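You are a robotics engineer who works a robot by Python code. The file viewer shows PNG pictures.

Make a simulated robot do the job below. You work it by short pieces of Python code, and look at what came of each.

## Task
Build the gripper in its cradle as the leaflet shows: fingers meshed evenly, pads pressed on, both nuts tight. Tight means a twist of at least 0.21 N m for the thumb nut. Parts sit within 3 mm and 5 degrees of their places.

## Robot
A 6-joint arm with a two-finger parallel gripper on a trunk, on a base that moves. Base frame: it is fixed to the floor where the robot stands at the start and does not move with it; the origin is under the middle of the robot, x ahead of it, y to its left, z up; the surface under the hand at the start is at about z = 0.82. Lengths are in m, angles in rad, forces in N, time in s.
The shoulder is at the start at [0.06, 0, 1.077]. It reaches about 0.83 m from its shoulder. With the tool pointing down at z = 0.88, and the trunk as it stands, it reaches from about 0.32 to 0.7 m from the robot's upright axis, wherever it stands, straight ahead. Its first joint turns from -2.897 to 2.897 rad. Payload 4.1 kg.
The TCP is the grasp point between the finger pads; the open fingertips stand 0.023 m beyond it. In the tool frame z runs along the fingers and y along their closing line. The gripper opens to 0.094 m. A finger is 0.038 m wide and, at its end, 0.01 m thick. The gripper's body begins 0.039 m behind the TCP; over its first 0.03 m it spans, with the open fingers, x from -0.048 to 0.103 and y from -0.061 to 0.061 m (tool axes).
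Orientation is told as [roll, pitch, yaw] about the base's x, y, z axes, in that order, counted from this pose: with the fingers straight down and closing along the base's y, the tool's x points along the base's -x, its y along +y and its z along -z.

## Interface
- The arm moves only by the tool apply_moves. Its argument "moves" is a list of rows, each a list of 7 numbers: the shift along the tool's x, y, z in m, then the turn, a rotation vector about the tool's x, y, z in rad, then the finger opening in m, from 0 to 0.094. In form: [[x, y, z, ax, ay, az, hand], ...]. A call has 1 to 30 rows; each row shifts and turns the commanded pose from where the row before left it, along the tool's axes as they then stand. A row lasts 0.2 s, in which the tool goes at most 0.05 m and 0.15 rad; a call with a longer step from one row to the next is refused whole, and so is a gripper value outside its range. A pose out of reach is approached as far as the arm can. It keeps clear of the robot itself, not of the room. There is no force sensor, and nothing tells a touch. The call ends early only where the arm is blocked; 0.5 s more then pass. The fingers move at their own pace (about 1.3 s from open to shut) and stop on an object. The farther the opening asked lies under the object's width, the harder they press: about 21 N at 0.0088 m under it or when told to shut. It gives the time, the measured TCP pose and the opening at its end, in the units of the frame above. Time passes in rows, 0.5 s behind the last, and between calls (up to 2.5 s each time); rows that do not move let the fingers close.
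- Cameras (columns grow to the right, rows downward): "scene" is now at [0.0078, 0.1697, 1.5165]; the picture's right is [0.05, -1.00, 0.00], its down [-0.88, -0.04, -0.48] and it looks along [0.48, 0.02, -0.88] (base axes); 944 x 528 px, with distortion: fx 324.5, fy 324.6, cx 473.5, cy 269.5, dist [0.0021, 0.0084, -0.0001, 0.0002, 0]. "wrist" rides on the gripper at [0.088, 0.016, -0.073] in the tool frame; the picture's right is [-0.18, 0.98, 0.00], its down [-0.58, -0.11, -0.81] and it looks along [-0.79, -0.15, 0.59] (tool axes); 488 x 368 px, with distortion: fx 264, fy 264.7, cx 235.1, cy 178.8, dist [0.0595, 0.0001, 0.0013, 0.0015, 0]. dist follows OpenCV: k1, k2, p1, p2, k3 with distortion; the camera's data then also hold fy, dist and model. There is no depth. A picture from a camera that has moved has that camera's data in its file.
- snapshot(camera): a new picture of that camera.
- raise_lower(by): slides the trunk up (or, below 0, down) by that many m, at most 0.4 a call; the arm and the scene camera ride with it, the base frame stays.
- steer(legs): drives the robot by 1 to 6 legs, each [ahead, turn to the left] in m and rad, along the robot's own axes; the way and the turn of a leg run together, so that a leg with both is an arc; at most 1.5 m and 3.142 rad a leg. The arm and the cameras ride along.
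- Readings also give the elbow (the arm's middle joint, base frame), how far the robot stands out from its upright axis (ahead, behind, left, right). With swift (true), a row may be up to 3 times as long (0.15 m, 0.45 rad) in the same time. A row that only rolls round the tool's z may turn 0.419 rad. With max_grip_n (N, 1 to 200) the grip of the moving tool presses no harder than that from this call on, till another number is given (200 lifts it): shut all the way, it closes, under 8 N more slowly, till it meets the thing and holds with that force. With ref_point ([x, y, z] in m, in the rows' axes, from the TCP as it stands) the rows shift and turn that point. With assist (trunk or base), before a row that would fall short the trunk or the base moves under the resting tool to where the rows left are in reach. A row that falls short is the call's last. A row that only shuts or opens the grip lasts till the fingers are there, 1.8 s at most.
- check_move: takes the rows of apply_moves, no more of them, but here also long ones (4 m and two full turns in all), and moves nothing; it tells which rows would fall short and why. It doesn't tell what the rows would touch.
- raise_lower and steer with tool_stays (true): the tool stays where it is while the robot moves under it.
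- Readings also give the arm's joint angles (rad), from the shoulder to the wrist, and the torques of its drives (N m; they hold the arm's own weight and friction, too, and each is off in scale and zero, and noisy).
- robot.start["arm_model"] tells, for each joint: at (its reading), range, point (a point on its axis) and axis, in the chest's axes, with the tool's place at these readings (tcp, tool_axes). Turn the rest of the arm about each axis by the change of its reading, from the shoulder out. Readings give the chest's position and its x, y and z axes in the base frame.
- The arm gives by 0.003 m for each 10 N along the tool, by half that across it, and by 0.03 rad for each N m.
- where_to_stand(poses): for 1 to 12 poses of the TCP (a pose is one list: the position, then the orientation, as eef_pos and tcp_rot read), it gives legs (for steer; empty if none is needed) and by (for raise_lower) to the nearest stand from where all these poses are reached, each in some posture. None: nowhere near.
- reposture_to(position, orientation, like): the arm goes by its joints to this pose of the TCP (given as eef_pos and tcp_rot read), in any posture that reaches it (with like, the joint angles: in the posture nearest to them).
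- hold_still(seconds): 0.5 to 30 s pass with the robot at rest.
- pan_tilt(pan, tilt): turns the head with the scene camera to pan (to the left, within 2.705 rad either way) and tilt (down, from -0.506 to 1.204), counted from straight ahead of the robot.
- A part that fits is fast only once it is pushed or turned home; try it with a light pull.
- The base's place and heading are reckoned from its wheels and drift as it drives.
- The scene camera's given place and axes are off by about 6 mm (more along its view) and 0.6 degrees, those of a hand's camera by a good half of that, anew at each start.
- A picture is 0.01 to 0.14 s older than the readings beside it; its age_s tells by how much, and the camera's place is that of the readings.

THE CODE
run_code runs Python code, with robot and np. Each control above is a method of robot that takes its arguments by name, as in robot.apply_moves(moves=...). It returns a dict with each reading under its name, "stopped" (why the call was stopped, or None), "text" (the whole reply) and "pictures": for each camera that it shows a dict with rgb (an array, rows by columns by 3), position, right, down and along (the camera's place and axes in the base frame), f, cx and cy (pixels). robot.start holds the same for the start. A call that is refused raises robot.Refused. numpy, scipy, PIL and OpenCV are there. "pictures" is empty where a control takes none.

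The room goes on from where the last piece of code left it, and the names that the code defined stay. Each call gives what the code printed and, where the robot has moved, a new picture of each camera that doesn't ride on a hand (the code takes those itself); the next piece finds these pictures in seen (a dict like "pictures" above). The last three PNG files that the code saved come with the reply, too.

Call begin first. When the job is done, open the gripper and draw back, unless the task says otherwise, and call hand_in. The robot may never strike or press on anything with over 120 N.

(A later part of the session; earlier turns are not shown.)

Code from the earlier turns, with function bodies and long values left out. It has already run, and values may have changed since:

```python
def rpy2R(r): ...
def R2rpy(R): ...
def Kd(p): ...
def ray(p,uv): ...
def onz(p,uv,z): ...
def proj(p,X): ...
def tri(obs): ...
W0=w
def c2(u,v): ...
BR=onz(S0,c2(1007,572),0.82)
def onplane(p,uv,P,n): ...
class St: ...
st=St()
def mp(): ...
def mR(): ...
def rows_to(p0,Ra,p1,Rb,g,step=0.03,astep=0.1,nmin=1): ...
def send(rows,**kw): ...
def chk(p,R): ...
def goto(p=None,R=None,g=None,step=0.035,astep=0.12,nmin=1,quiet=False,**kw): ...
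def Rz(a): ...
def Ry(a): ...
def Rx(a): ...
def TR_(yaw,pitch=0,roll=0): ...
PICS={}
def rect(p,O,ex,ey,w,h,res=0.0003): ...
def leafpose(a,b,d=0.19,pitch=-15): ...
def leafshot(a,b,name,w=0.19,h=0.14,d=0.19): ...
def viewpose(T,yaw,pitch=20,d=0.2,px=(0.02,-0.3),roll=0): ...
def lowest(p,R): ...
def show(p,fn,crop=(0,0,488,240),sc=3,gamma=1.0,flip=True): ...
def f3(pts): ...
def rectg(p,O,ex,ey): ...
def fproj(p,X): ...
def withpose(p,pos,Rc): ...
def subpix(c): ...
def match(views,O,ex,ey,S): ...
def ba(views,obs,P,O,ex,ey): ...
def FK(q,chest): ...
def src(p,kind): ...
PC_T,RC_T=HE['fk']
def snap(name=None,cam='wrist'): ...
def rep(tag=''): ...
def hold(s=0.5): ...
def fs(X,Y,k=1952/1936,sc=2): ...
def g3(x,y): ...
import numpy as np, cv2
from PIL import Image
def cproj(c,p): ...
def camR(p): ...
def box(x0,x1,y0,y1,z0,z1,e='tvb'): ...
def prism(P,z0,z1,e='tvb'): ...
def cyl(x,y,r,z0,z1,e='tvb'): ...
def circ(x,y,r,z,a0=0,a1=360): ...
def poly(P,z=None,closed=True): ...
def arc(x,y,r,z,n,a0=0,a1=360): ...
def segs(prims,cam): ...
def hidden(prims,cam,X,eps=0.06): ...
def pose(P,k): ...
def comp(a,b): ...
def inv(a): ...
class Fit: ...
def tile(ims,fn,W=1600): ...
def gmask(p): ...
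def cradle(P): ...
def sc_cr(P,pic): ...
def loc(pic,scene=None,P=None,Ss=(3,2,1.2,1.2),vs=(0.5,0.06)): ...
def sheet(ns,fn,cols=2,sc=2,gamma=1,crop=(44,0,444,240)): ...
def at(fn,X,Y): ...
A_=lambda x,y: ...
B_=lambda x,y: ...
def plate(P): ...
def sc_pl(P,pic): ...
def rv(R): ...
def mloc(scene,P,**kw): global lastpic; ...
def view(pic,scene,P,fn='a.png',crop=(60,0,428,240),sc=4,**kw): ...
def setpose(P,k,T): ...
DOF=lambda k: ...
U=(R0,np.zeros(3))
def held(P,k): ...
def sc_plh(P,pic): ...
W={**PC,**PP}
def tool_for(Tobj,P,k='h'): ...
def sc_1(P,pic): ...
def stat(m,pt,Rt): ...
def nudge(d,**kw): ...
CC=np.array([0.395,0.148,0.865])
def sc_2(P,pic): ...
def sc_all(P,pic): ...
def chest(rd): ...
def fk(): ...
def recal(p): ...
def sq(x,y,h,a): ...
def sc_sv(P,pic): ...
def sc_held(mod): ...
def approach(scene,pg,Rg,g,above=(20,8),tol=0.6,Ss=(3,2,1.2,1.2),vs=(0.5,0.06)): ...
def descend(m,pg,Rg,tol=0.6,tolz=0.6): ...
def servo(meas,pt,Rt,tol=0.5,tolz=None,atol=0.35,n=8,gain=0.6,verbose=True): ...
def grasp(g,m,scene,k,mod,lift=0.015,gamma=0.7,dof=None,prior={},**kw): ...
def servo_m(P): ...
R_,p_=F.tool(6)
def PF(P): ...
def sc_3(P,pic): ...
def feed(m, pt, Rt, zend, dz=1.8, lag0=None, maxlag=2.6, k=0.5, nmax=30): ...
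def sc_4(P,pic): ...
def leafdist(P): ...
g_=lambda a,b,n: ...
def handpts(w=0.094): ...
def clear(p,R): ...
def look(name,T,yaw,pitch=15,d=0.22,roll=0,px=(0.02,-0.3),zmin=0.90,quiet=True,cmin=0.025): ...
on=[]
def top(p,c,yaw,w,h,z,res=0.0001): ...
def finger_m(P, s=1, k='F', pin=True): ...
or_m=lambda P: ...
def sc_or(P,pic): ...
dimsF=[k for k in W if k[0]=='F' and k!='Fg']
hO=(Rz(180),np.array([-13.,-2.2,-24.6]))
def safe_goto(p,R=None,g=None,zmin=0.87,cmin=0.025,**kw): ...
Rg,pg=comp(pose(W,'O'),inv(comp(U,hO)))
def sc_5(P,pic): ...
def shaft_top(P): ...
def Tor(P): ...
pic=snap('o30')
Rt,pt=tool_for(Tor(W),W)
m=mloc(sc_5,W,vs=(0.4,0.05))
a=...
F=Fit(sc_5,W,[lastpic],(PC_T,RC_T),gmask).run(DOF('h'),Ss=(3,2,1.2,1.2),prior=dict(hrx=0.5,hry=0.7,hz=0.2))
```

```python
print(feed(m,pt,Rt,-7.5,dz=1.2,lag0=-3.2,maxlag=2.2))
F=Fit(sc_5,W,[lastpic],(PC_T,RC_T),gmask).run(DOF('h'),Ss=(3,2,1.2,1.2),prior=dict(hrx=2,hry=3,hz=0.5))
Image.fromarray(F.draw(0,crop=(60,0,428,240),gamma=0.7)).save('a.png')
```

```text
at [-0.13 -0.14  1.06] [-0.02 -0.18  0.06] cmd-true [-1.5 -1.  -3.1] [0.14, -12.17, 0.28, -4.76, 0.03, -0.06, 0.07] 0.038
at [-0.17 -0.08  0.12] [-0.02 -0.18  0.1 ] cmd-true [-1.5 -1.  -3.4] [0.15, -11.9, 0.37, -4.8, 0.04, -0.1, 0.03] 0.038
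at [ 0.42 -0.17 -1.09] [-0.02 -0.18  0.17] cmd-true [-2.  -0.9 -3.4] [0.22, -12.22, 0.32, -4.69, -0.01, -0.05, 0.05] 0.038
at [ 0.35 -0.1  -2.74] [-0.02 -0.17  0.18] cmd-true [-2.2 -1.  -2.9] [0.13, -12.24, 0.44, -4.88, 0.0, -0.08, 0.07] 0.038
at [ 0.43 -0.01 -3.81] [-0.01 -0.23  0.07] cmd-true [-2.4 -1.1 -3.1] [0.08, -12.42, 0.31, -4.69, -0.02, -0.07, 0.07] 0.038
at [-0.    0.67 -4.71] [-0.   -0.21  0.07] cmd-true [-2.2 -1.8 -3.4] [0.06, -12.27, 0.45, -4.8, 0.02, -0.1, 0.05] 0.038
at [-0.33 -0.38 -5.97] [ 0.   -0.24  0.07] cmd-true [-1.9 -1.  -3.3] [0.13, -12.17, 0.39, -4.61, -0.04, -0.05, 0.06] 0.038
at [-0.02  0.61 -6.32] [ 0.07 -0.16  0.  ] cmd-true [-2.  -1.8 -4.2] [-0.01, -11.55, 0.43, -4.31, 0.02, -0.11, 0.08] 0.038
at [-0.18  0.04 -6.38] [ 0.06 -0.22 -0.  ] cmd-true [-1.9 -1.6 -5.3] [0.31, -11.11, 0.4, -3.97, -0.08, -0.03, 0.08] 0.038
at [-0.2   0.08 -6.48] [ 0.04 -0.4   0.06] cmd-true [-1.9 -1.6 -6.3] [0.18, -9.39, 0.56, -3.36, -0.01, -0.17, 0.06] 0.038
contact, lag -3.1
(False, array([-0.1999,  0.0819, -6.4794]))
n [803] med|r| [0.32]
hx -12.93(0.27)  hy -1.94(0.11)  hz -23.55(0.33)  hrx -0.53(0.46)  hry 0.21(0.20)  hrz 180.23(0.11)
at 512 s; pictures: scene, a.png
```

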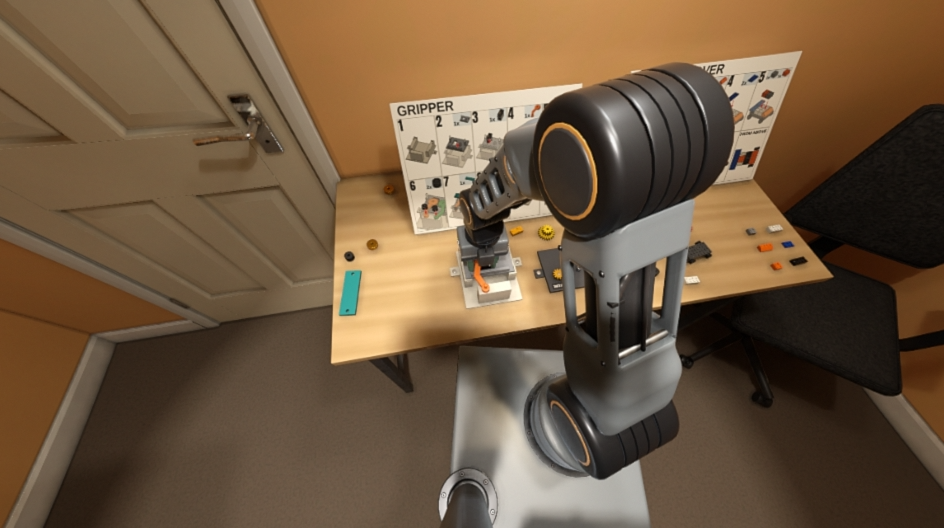

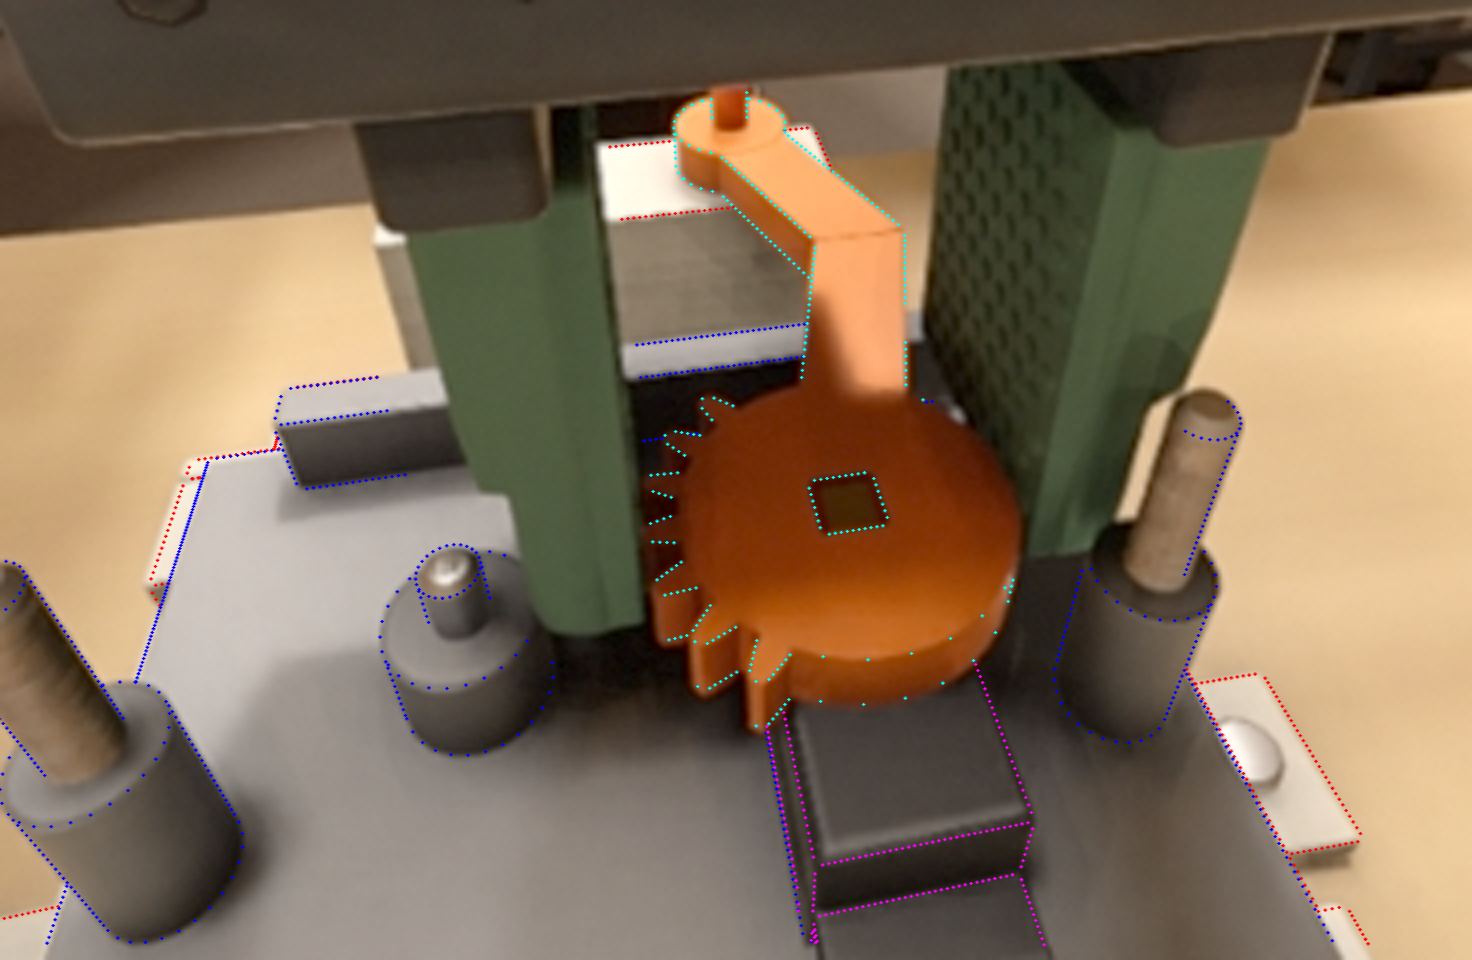

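```python
nudge([0,0,-2]);stat(m,pt,Rt)
nudge([0,0,4.2]);stat(m,pt,Rt)
goto(g=0.043,quiet=True);hold(1);stat(m,pt,Rt)
nudge([0,0,12],step=0.003); nudge([-2,0,50],step=0.01); goto(g=0.094,quiet=True)
cn2=[]
for k,(yaw,pi,d) in enumerate([(150,10,.2),(90,10,.2),(20,20,.19),(-50,5,.2)]):
    if look('d%d'%k,CC+[-0.02,0.0,0.01],yaw,pi,d,zmin=0.915) is not None: cn2.append('d%d'%k)
setpose(W,'O',(Rz(0.2),np.array([-5.9,20.17,19.7])))
def sc_6(P,pic): return sc_4(P,pic)+[(comp(PF(P),pose(P,'O')),or_m(P),'w')]
F=Fit(sc_6,W,[PICS[n] for n in cn2],(PC_T,RC_T),gmask).run(['Px','Py','Prz']+DOF('O')+['Ft','FP','FR','Fh'],Ss=(3,2,1.2,1.2),vs=(0.3,0.05)); print(np.round(F.d,2)); W.update(F.P)
tile([F.draw(i,sc=4,gamma=.7,crop=(140,10,340,190)) for i in range(len(cn2))],'a.png')
```

```text
at [-0.15  0.1  -6.48] [ 0.11 -0.5  -0.01] cmd-true [-1.9 -1.6 -8.3] [0.0, -8.46, 0.23, -2.94, 0.04, -0.18, 0.06] 0.038
at [-0.39 -0.58 -6.46] [ 0.04 -0.24  0.13] cmd-true [-1.7 -1.  -4.1] [0.38, -11.78, 0.42, -4.85, -0.05, -0.11, 0.06] 0.038
at [-0.34 -0.26 -6.49] [ 0.02 -0.25  0.09] cmd-true [-1.7 -1.3 -4.1] [0.01, -11.94, 0.3, -4.77, 0.04, -0.09, 0.06] 0.0431
n [977, 1010, 1067, 1177] med|r| [0.21, 0.23, 0.2, 0.2]
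Px -0.22(0.03)  Py -0.10(0.04)  Prz -0.05(0.04)  Ox -5.83(0.06)  Oy 19.50(0.08)  Oz 20.49(0.18)  Orx 0.33(0.35)  Ory 0.16(0.15)  Orz 0.30(0.08)  Ft 7.13(0.16)  FP 17.33(0.39)  FR 17.75(0.09)  Fh 3.73(0.10)
[[ 0.15  0.31  0.21  0.03 -0.01 -0.03]
 [ 0.1   0.28  0.13  0.03 -0.01  0.02]
 [ 0.22  0.31  0.39  0.03 -0.04 -0.  ]
 [-0.01  0.06  0.04  0.01  0.   -0.  ]]
at 535 s; pictures: scene, a.png
```

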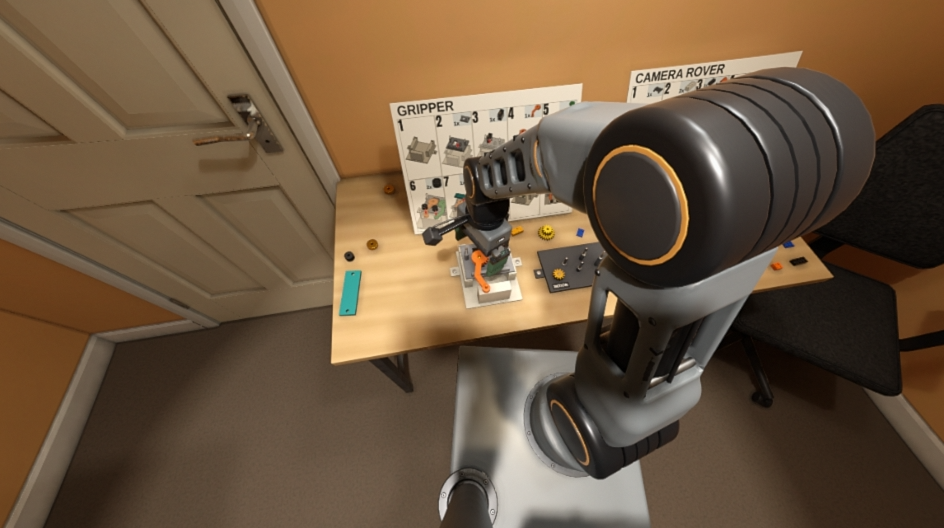

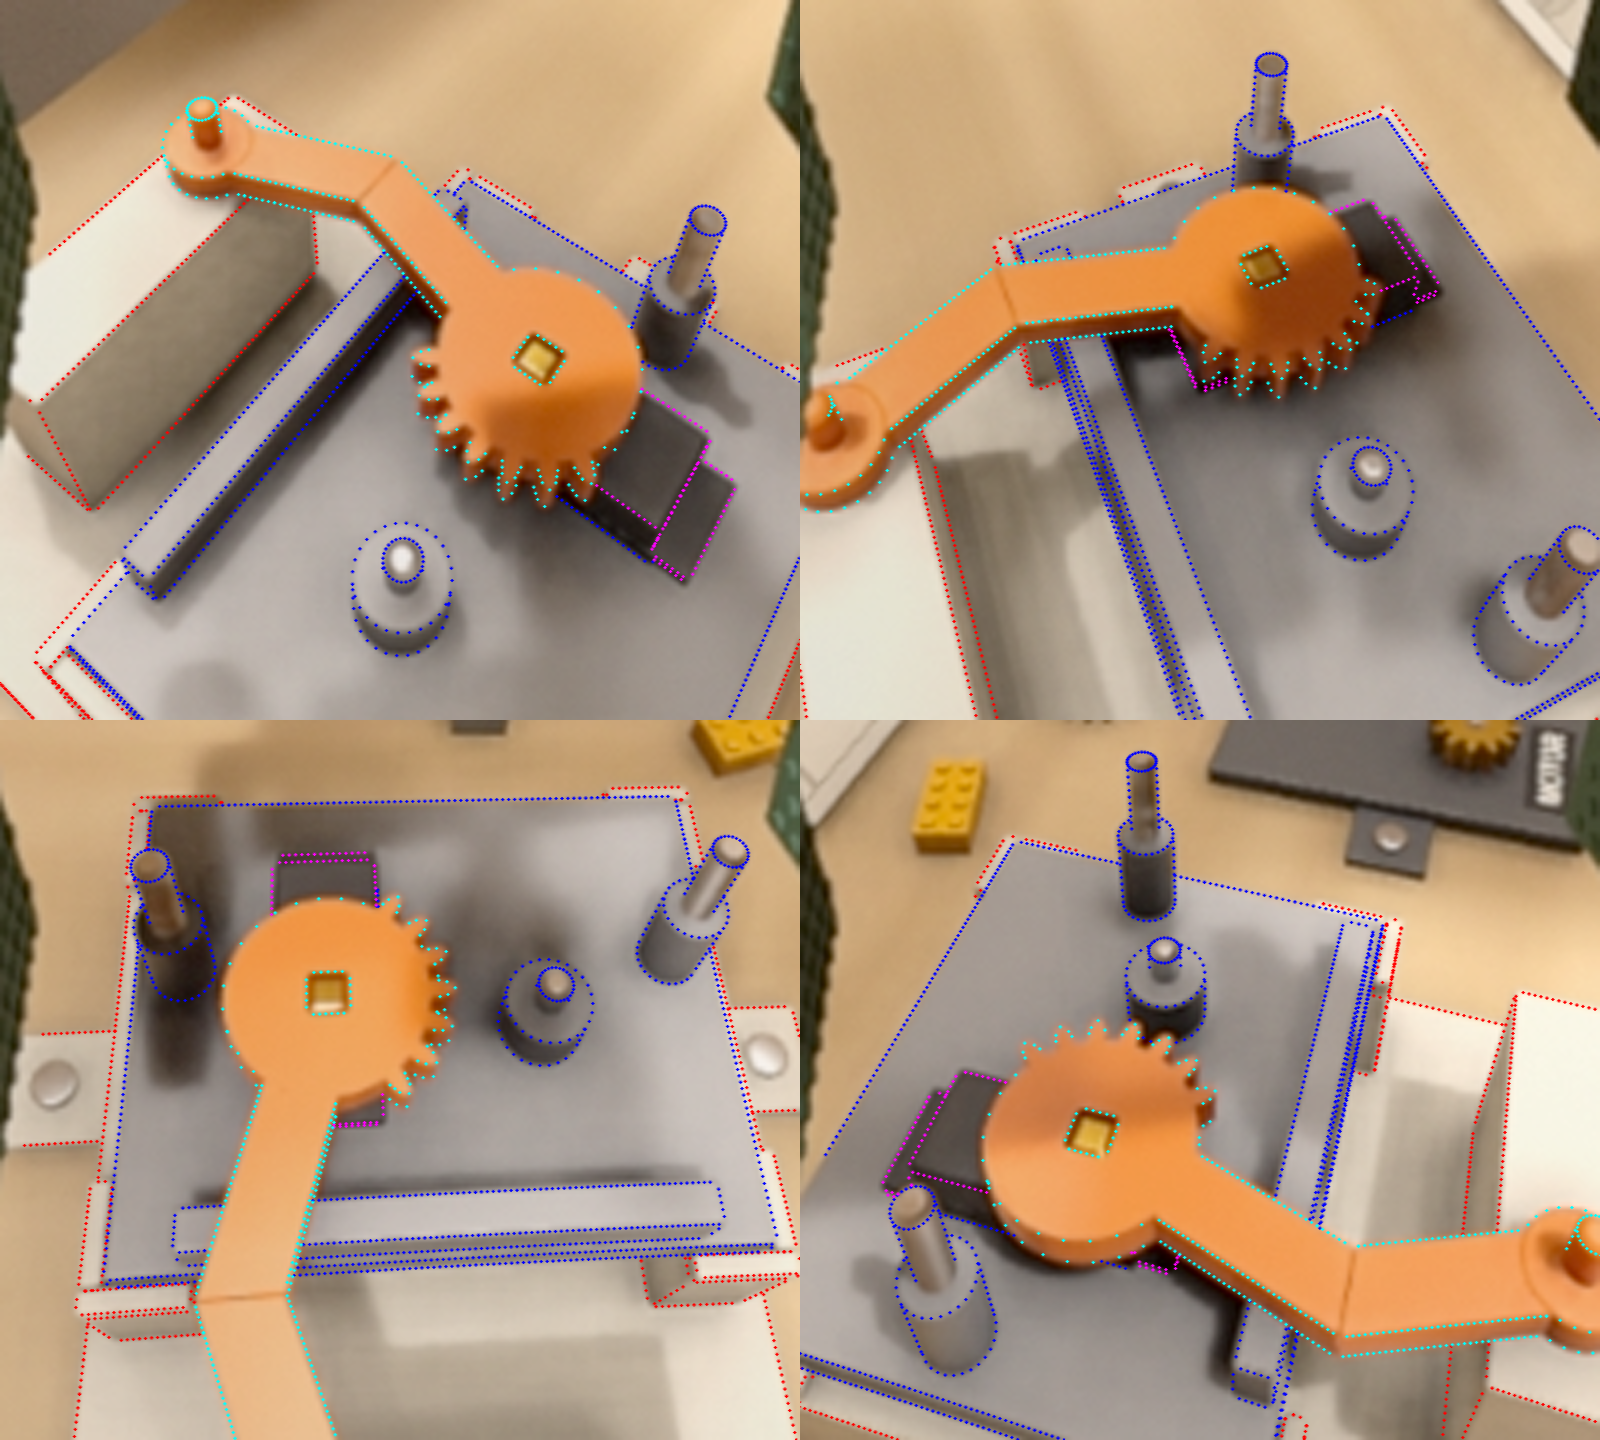

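```python
goto([0.40,0.12,1.0],TR_(0,0),quiet=True)
GR=np.array([0.69,-0.105,0.83]); gn=[]
for k,(p_,yaw,pi) in enumerate([((0.50,-0.09,1.0),5,0),((0.54,-0.125,0.95),21,-10),((0.53,-0.17,0.93),35,-15),((0.53,-0.12,1.10),21,0)]):
    safe_goto(p_,TR_(yaw,pi),zmin=0.89); hold(1); snap('g%d'%k); gn.append('g%d'%k)
sheet(gn,'a.png',cols=2,sc=2,crop=(44,0,444,240))
S1=robot.snapshot(camera='scene')['pictures']['scene']
```

```text
at 548 s; pictures: scene, a.png
```

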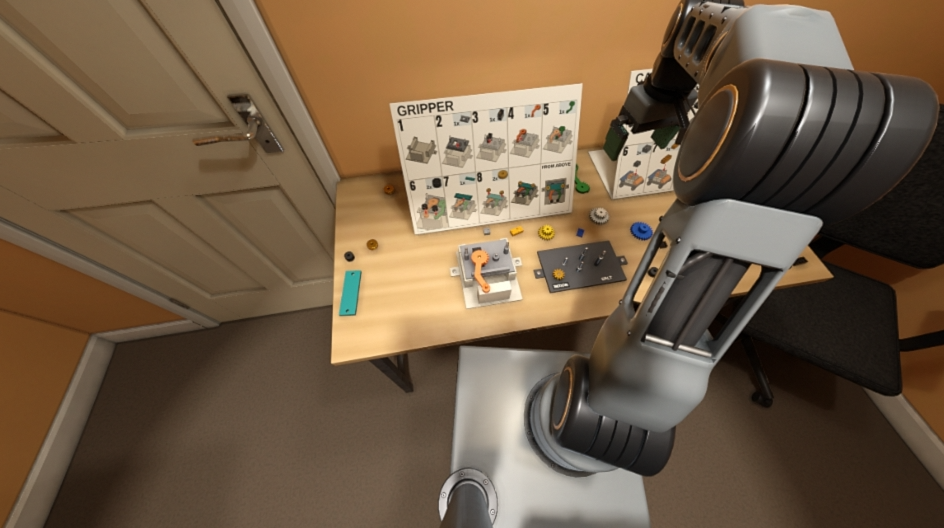

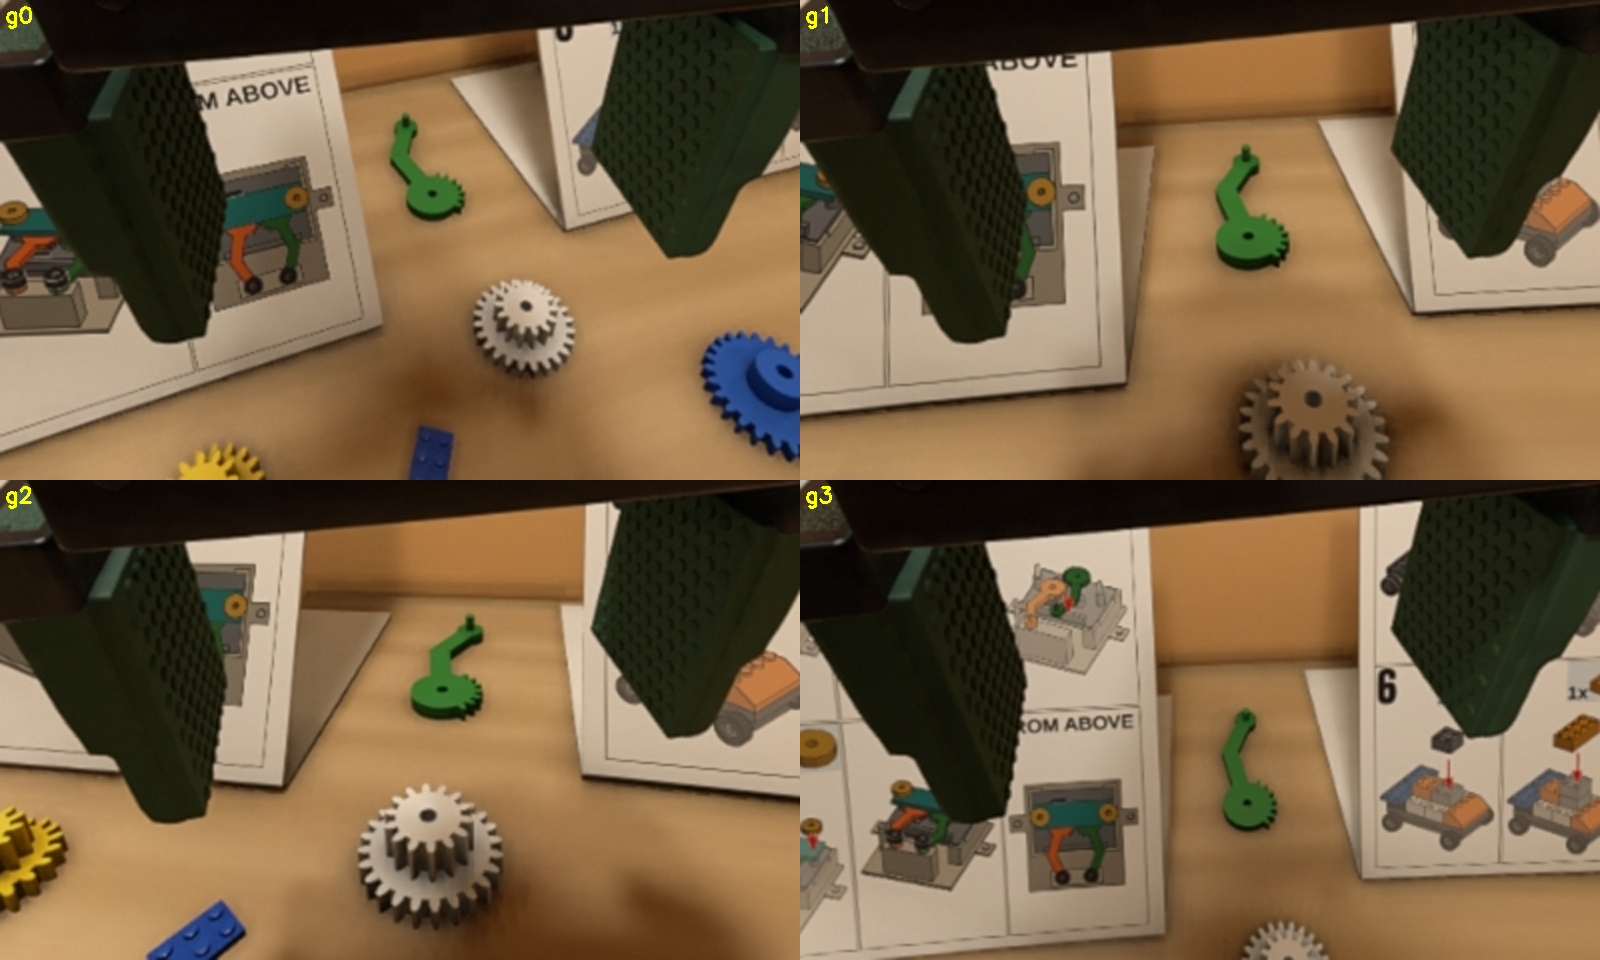

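```python
pts=dict(L1=[A_(381,323),A_(1126,381),A_(285,784),A_(1165,932)],L2=[A_(567,229),A_(1415,311),A_(583,773),A_(1363,877)],L1b=[A_(1154,146),A_(392,614),A_(1171,696)],L2b=[A_(450,79),A_(1318,121),A_(560,604),A_(1305,670)],
 hub=[A_(432,193),A_(1248,236),A_(442,689),A_(1247,802)],pin=[A_(405,116),A_(1246,148),A_(470,617),A_(1246,712)],wg=[A_(526,305),A_(1313,399),A_(428,815)])
Q={}
LF=lambda X:np.round(Rz(12.3).T@(np.array(X)-[BR[0],BR[1],0.82])*1e3,1)
for k,o in pts.items():
    X,e=tri(o); Q[k]=X; print(k,X,np.abs(e).max(),LF(X))
# side edges of the boards: intersect with the vertical planes through their foot corners
for k,ob in (('L1',[A_(332,50),A_(1111,55),A_(304,535),A_(1147,528)]),('L2',[A_(538,32),A_(1391,27),A_(587,510),A_(1359,510)])):
    N=[];
    for (p,uv),(p2,uv2) in zip(ob,pts[k]):
        n=np.cross(ray(p,uv)[0],ray(p2,uv2)[0]); N.append(n/np.linalg.norm(n))
    d=np.linalg.svd(np.array(N))[2][-1]; d*=np.sign(d[2]); print(k,'edge dir',Rz(12.3).T@d)
d=Q['hub']-Q['pin']
W.update(Gx=Q['hub'][0]*1e3,Gy=Q['hub'][1]*1e3,Gz=820.2,Grz=np.degrees(np.arctan2(d[1],d[0])))
gr_m=lambda P:finger_m(P,-1)
def sc_gr(P,pic): return [(pose(P,'G'),gr_m(P),'w')]
F=Fit(sc_gr,W,[PICS[n] for n in gn],(PC_T,RC_T),gmask).run(['Gx','Gy','Gz','Grz'],Ss=(3,2,1.5,1.2,1.2),vs=(0.3,0.05),prior=dict(Gz=0.3)); W.update(F.P)
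tile([F.draw(i,sc=8,gamma=.7) for i in range(3)],'b.png')
```

```text
L1 [ 0.5797 -0.0741  0.8231] 0.8 [ 1.9 -6.1  3.1]
L2 [ 0.6309 -0.1915  0.8245] 0.7 [  26.8 -131.7    4.5]
L1b [ 0.7647 -0.0319  0.8217] 0.4 [191.6  -4.2   1.7]
L2b [ 0.8169 -0.1482  0.8226] 0.6 [ 217.8 -129.     2.6]
hub [ 0.6686 -0.1122  0.8271] 0.7 [ 80.6 -62.2   7.1]
pin [ 0.7449 -0.1015  0.8364] 0.5 [157.4 -68.1  16.4]
wg [ 0.5703 -0.1469  0.8404] 1.1 [-22.9 -75.2  20.4]
L1 edge dir [0.4699 0.0018 0.8827]
L2 edge dir [0.5212 0.0011 0.8535]
n [145, 145, 134, 151] med|r| [0.23, 0.25, 0.21, 0.35]
Gx 668.35(0.38)  Gy -112.45(0.24)  Gz 820.02(0.26)  Grz -171.66(0.19)
at 548 s; pictures: b.png
```

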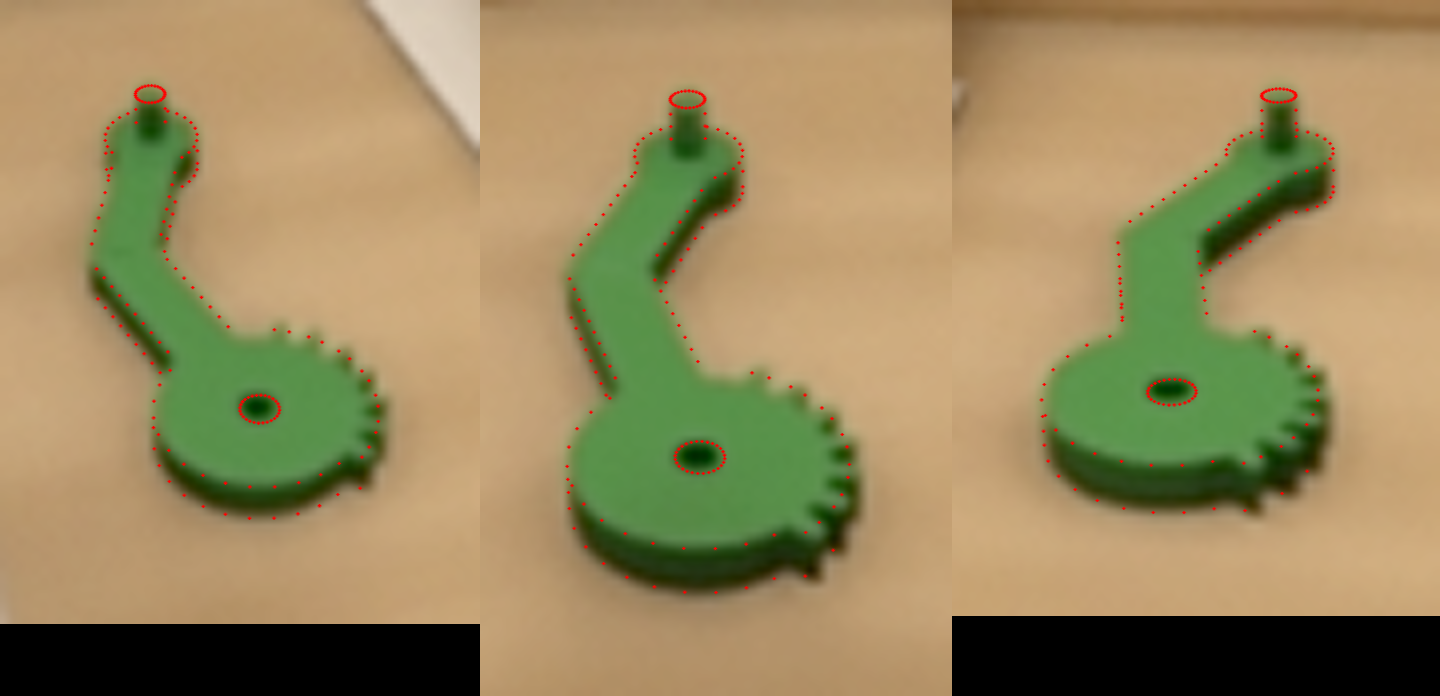

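```python
safe_goto([0.45,0.0,1.15],TR_(13,0),g=0.05)
print(chk([0.36,0.2,1.28],TR_(0,0)))
safe_goto([0.36,0.2,1.28],TR_(0,0))
robot.pan_tilt(pan=0.08,tilt=0.35); hold(1)
def handshot(name):
    p=robot.snapshot(camera='scene')['pictures']['scene']; a,R=fk(); p['fp'],p['fR']=a,R; PICS[name]=p
    c=proj(p,a+R@[0,0,-0.09]).astype(int); x0,y0=max(c[0]-130,0),max(c[1]-170,0)
    im=cv2.resize((255*(p['rgb'][y0:y0+310,x0:x0+260]/255.)**0.6).astype(np.uint8),None,fx=3,fy=3,interpolation=cv2.INTER_CUBIC)
    for X in [(0,0,0)]+[(x,y,z) for x,y in((0,-.061),(0,.061),(-.048,0),(.048,0)) for z in(-.039,-.069,-.1,-.15)]:
        u=(proj(p,a+R@np.array(X))-[x0,y0]+.5)*3-.5; cv2.circle(im,tuple(int(v) for v in u),3,(255,0,0) if X[0]==0 else (0,255,255),-1)
    return im
i1=handshot('h0'); safe_goto(st.p,TR_(90,0)); hold(1); i2=handshot('h1')
tile([i1,i2],'a.png')
```

```text
every row is in reach
at 559 s; pictures: scene, a.png
```

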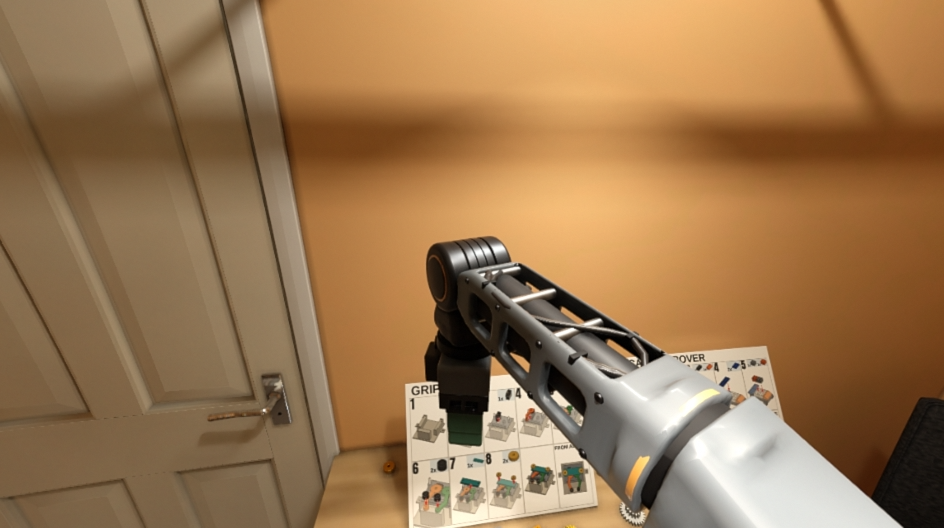

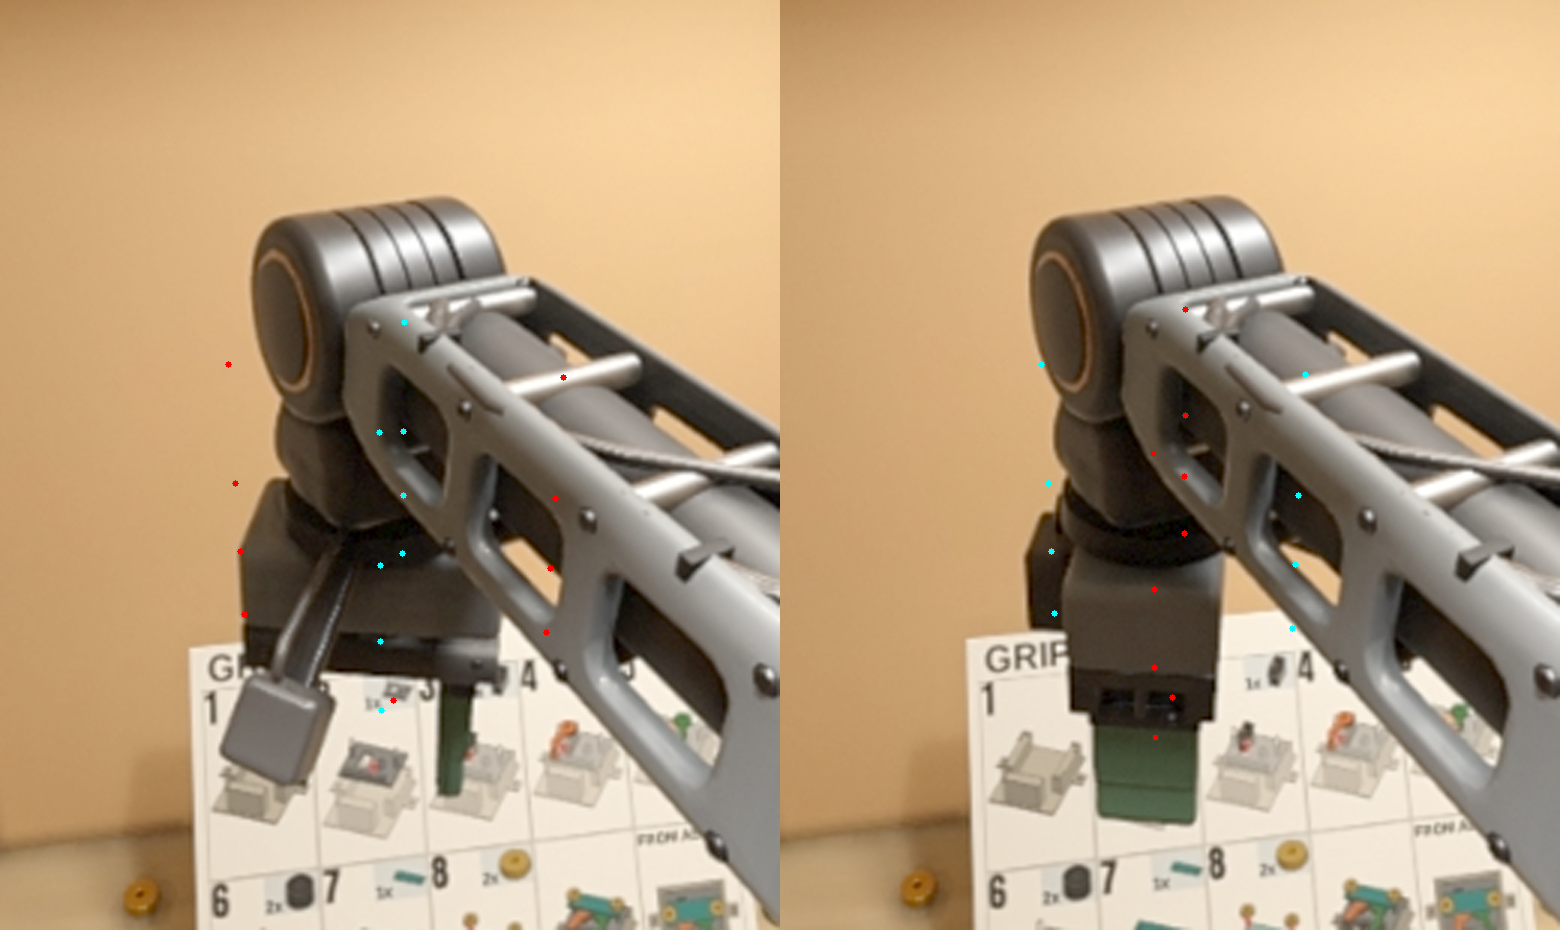

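```python
robot.pan_tilt(pan=0.047,tilt=1.07)
def tray(uv):
    K,d_=Kd(W0); n=cv2.undistortPoints(np.array(uv,float).reshape(-1,1,2),K,d_).ravel(); return RC_T@np.r_[n,1]
for uv in [(827/2,410/2),(70/2,480/2)]:
    v=tray(uv); print('bar lower corner',np.round((PC_T+v*(-0.039-PC_T[2])/v[2])*1e3,1))
for uv in [(920/2,600/2),(900/2,618/2),(950/2,680/2),(975/2,730/2),(0,625/2)]:
    v=tray(uv); print(uv,[np.round((PC_T+v*(x-PC_T[0])/v[0])*1e3,1) for x in (0.026,0.028,0.030)])
hG=(Rz(180),np.array([-2.,2.0,-25.0]))
Rg,pg=comp(pose(W,'G'),inv(comp(U,hG))); print(pg,np.degrees(R2rpy(Rg)),LF(pg*1e-3))
safe_goto([0.45,0.0,1.12],TR_(10,0)); 
for dz in (0,0.03,0.06): print(chk(pg*1e-3+[0,0,dz],Rg))
```

```text
bar lower corner [ 22.7  49.  -39. ]
bar lower corner [ 23.1 -48.6 -39. ]
(460.0, 300.0) [array([ 26. ,  47.1, -59.4]), array([ 28. ,  46.1, -59.8]), array([ 30. ,  45. , -60.2])]
(450.0, 309.0) [array([ 26. ,  45. , -60.7]), array([ 28. ,  44. , -61.1]), array([ 30. ,  43.1, -61.5])]
(475.0, 340.0) [array([ 26. ,  46.3, -65. ]), array([ 28. ,  45.3, -65.2]), array([ 30. ,  44.3, -65.4])]
(487.5, 365.0) [array([ 26. ,  46.3, -68.1]), array([ 28. ,  45.3, -68.2]), array([ 30. ,  44.3, -68.3])]
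(0, 312.5) [array([ 26. , -44.9, -57.4]), array([ 28. , -42.6, -57.9]), array([ 30. , -40.4, -58.4])]
[ 670.6146 -114.1377  845.0196] [0.     0.     8.3443] [ 82.2 -64.5  25. ]
every row is in reach
every row is in reach
every row is in reach
at 564 s; pictures: scene
```

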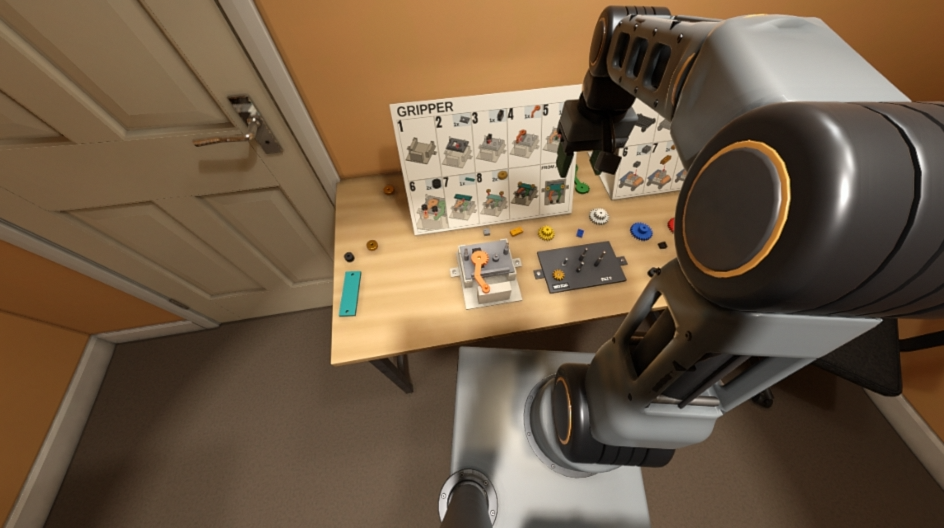

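```python
hG=(Rz(180),np.array([6.,3.2,-25.0]))
Rg,pg=comp(pose(W,'G'),inv(comp(U,hG))); print(LF(pg*1e-3))
vv=Rz(12.3)@[1.,0,0]
def mfk():
    p,R=fk(); return R,p*1e3
safe_goto([0.52,-0.14,0.96],Rg,g=0.052)
p1=pg-vv*95+[0,0,35]
goto(p1*1e-3,Rg,step=0.015,quiet=True);hold(1)
servo(mfk,p1,Rg,tol=1.2,tolz=1.5,atol=0.6,n=4); print(LF(fk()[0]))
for dd,hh in ((70,33),(45,30),(22,25),(0,20)):
    tgt=pg-vv*dd+[0,0,hh]
    goto(st.p+(tgt-fk()[0]*1e3)*1e-3,step=0.006,quiet=True);hold(.5); print(LF(fk()[0]),st.last['joint torques'])
m=mloc(sc_gr,W); servo(m,pg+[0,0,14],Rg,tol=1.0,tolz=1.5,atol=0.6,n=4); PICS['g4']=lastpic
view(lastpic,sc_gr,W,gamma=0.7,crop=(0,0,488,240),sc=3)
```

```text
[ 74.1 -65.2  25. ]
 servo 1 err [-0.5   0.19 -1.36] [-0.1   0.12  0.27] cmd-true [-2.   0.5 -4.3]
[-20.4 -65.5  61.4]
[  2.7 -65.1  58. ] [0.33, -19.71, 0.39, -6.12, 0.02, -0.03, 0.06]
[ 27.9 -64.1  53.9] [0.2, -20.5, 0.49, -6.6, 0.02, -0.04, 0.05]
[ 52.3 -65.7  51.2] [0.34, -21.36, 0.43, -6.47, 0.03, -0.04, 0.06]
[ 73.4 -65.8  45.3] [0.22, -22.14, 0.4, -6.95, 0.02, -0.06, 0.06]
 servo 1 err [ 0.53 -0.43 -0.05] [-0.11  0.23  0.22] cmd-true [ 1.4  0.4 -4.1]
at 578 s; pictures: scene, a.png
```

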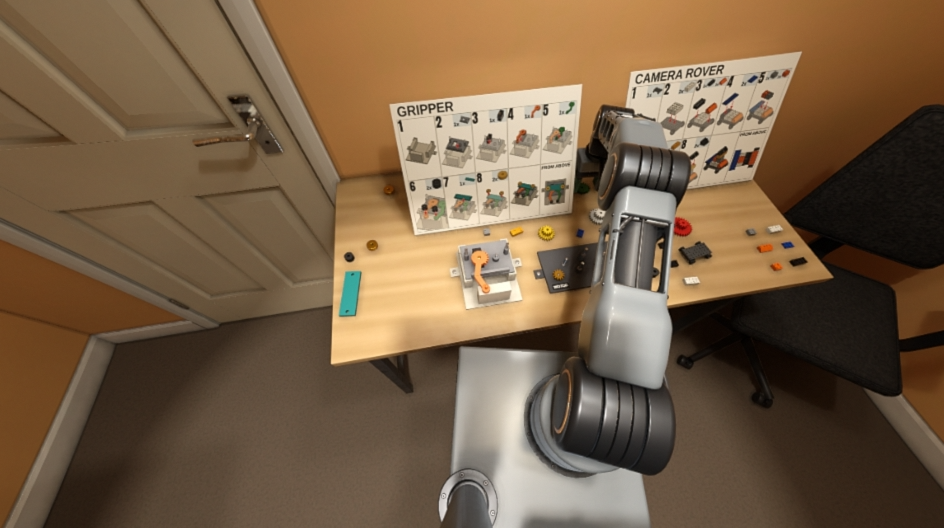

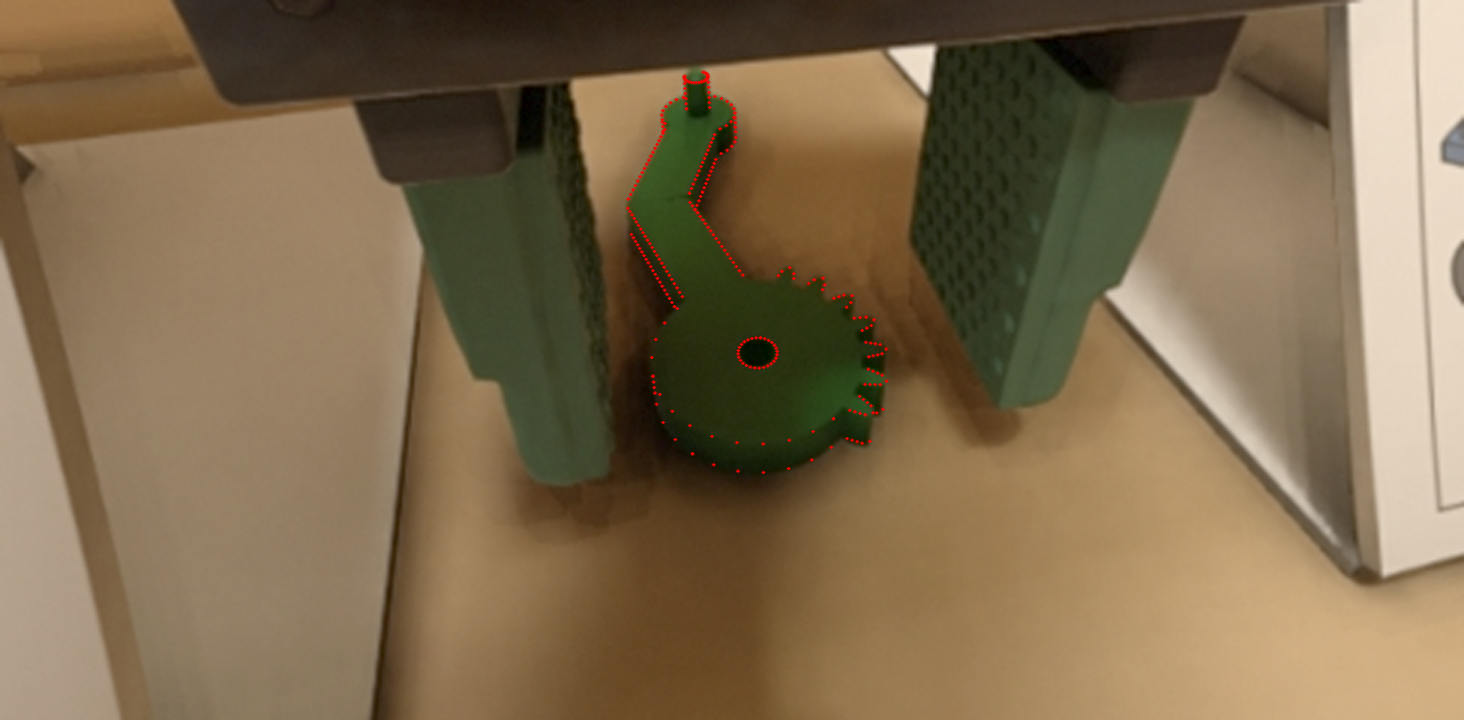

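```python
nudge([0,0,-7],step=0.004); servo(m,pg+[0,0,7],Rg,tol=1.0,tolz=1.5,atol=0.6,n=3)
descend(m,pg,Rg,tol=1.0)
grasp(0.022,m,sc_gr,'G',gr_m,prior=dict(hrx=0.5,hry=0.7,hz=0.3),gamma=0.55)
for dd,hh in ((25,32),(60,38),(100,45),(150,70)):
    tgt=pg-vv*dd+[0,0,hh]+Rz(12.3)@[0,-1.,0]
    goto(st.p+(tgt-fk()[0]*1e3)*1e-3,step=0.008,quiet=True);hold(.5); print(LF(fk()[0]),st.last['gripper_width'])
```

```text
servo 1 err [ 0.2  -0.4  -0.04] [-0.11  0.23  0.23] cmd-true [ 0.5  0.1 -4. ]
 servo 1 err [-0.03 -0.15  0.38] [-0.12  0.18  0.24] cmd-true [ 0.4  0.3 -4.4]
gripped fk [ 0.663  -0.1161  0.8446] err [-0.3 -0.   4.3] rot [ 0.12 -0.17 -0.24] w 0.0379 q [0.192, 1.192, 0.0, 0.902, 0.003, 1.045, -0.335] tq [0.28, -21.73, 0.42, -7.0, 0.01, -0.03, 0.07]
before [np.float64(5.86), np.float64(3.04), np.float64(-24.62), np.float64(0.09), np.float64(-0.19), np.float64(-179.76)]
n [100] med|r| [0.28]
hx 6.11(0.33)  hy 1.74(0.18)  hz -24.65(0.28)  hrx 0.14(0.44)  hry -0.42(0.30)  hrz -178.76(0.26)
[ 49.8 -66.6  56.4] 0.0379
[ 13.7 -65.5  62.9] 0.0379
[-26.2 -67.2  69.5] 0.0379
[-76.3 -64.3  94.2] 0.0379
at 595 s; pictures: scene, a.png
```

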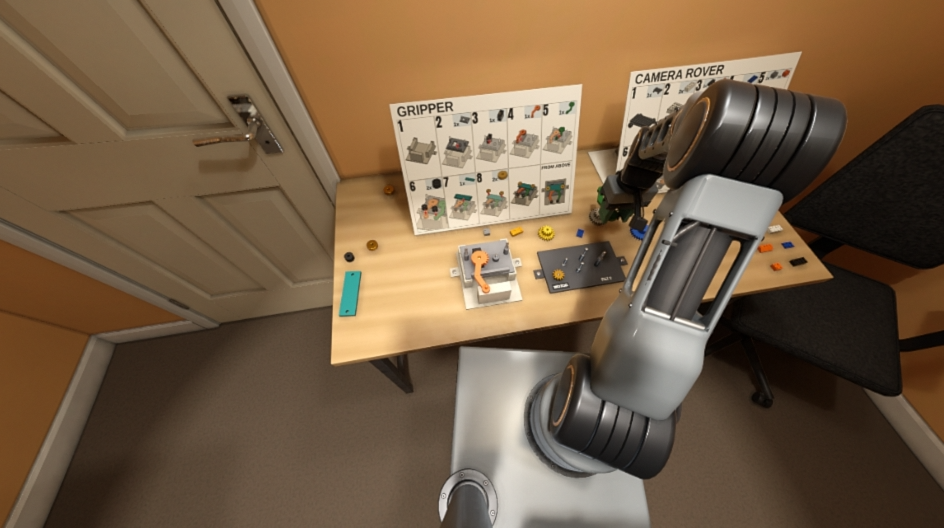

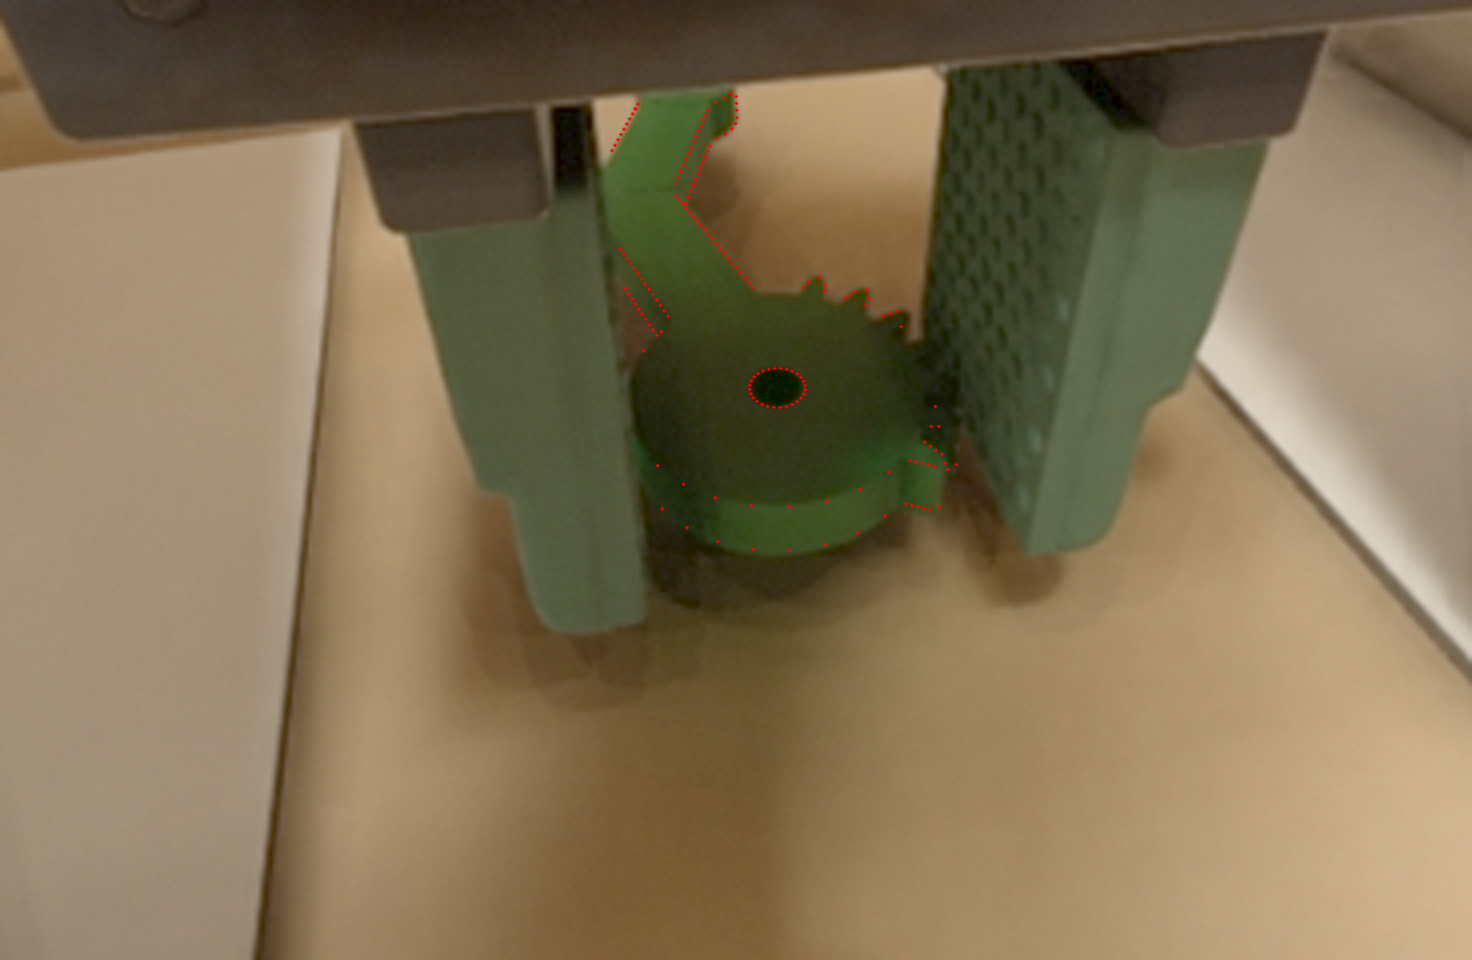

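```python
safe_goto([0.45,-0.13,0.98]); safe_goto([0.38,0.1,0.99],TR_(60,0)); safe_goto([0.35,0.33,0.97],TR_(165,0))
Tg=(Rz(-14),np.array([350,330,820.1]))
Rt,pt=tool_for(Tg,W)
goto(pt*1e-3+[0,0,0.02],Rt,step=0.015,quiet=True);hold(1)
servo(mfk,pt+[0,0,6],Rt,tol=2,tolz=1.2,atol=0.5,n=3)
lag0=(st.p-fk()[0])[2]*1e3
for i in range(8):
    nudge([0,0,-1.5]); z=fk()[0][2]*1e3-pt[2]; lag=(st.p-fk()[0])[2]*1e3-lag0; print(round(z,1),round(lag,1),st.last['joint torques'])
    if z<0.3 or lag<-1.8: break
a,R_=fk(); setpose(W,'G',comp((R_,a*1e3),held(W,'h')))
goto(g=0.055,quiet=True);hold(.5); nudge([0,0,50],step=0.01); goto(g=0.094,quiet=True)
GC=np.array([0.33,0.335,0.825]); gn=[]
for k,(yaw,pi,d) in enumerate([(170,15,.18),(100,25,.18),(40,10,.18),(-20,10,.18),(-90,20,.18)]):
    if look('gs%d'%k,GC,yaw,pi,d,zmin=0.85) is not None: gn.append('gs%d'%k)
W.update(Grx=0,Gry=0,Gz=820.1)
F=Fit(sc_gr,W,[PICS[n] for n in gn],(PC_T,RC_T),gmask).run(['Gx','Gy','Gz','Grz','Fg'],Ss=(4,3,2,1.5,1.2,1.2),vs=(0.3,0.05),prior=dict(Gz=0.5)); W.update(F.P)
tile([F.draw(i,sc=4,gamma=.7) for i in range(len(gn))],'a.png')
tile([top(PICS[gn[i]],pose(W,'G')[1]*1e-3,W['Grz'],0.06,0.06,0.8273,res=0.00008) for i in (1,4)],'b.png')
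```

```text
Traceback (most recent call last):
  File "code55", line 6, in <module>
    servo(mfk,pt+[0,0,6],Rt,tol=2,tolz=1.2,atol=0.5,n=3)
    ~~~~~^^^^^^^^^^^^^^^^^^^^^^^^^^^^^^^^^^^^^^^^^^^^^^^
  File "code34", line 9, in servo
    if np.abs(e).max()>8 or np.abs(er).max()>6: raise RuntimeError('big error %s %s'%(e,er))
                                                ^^^^^^^^^^^^^^^^^^^^^^^^^^^^^^^^^^^^^^^^^^^^
RuntimeError: big error [ -1.2304  -0.6543 -15.3716] [-0.0179  0.5197  0.0559]
at 606 s; pictures: scene
```

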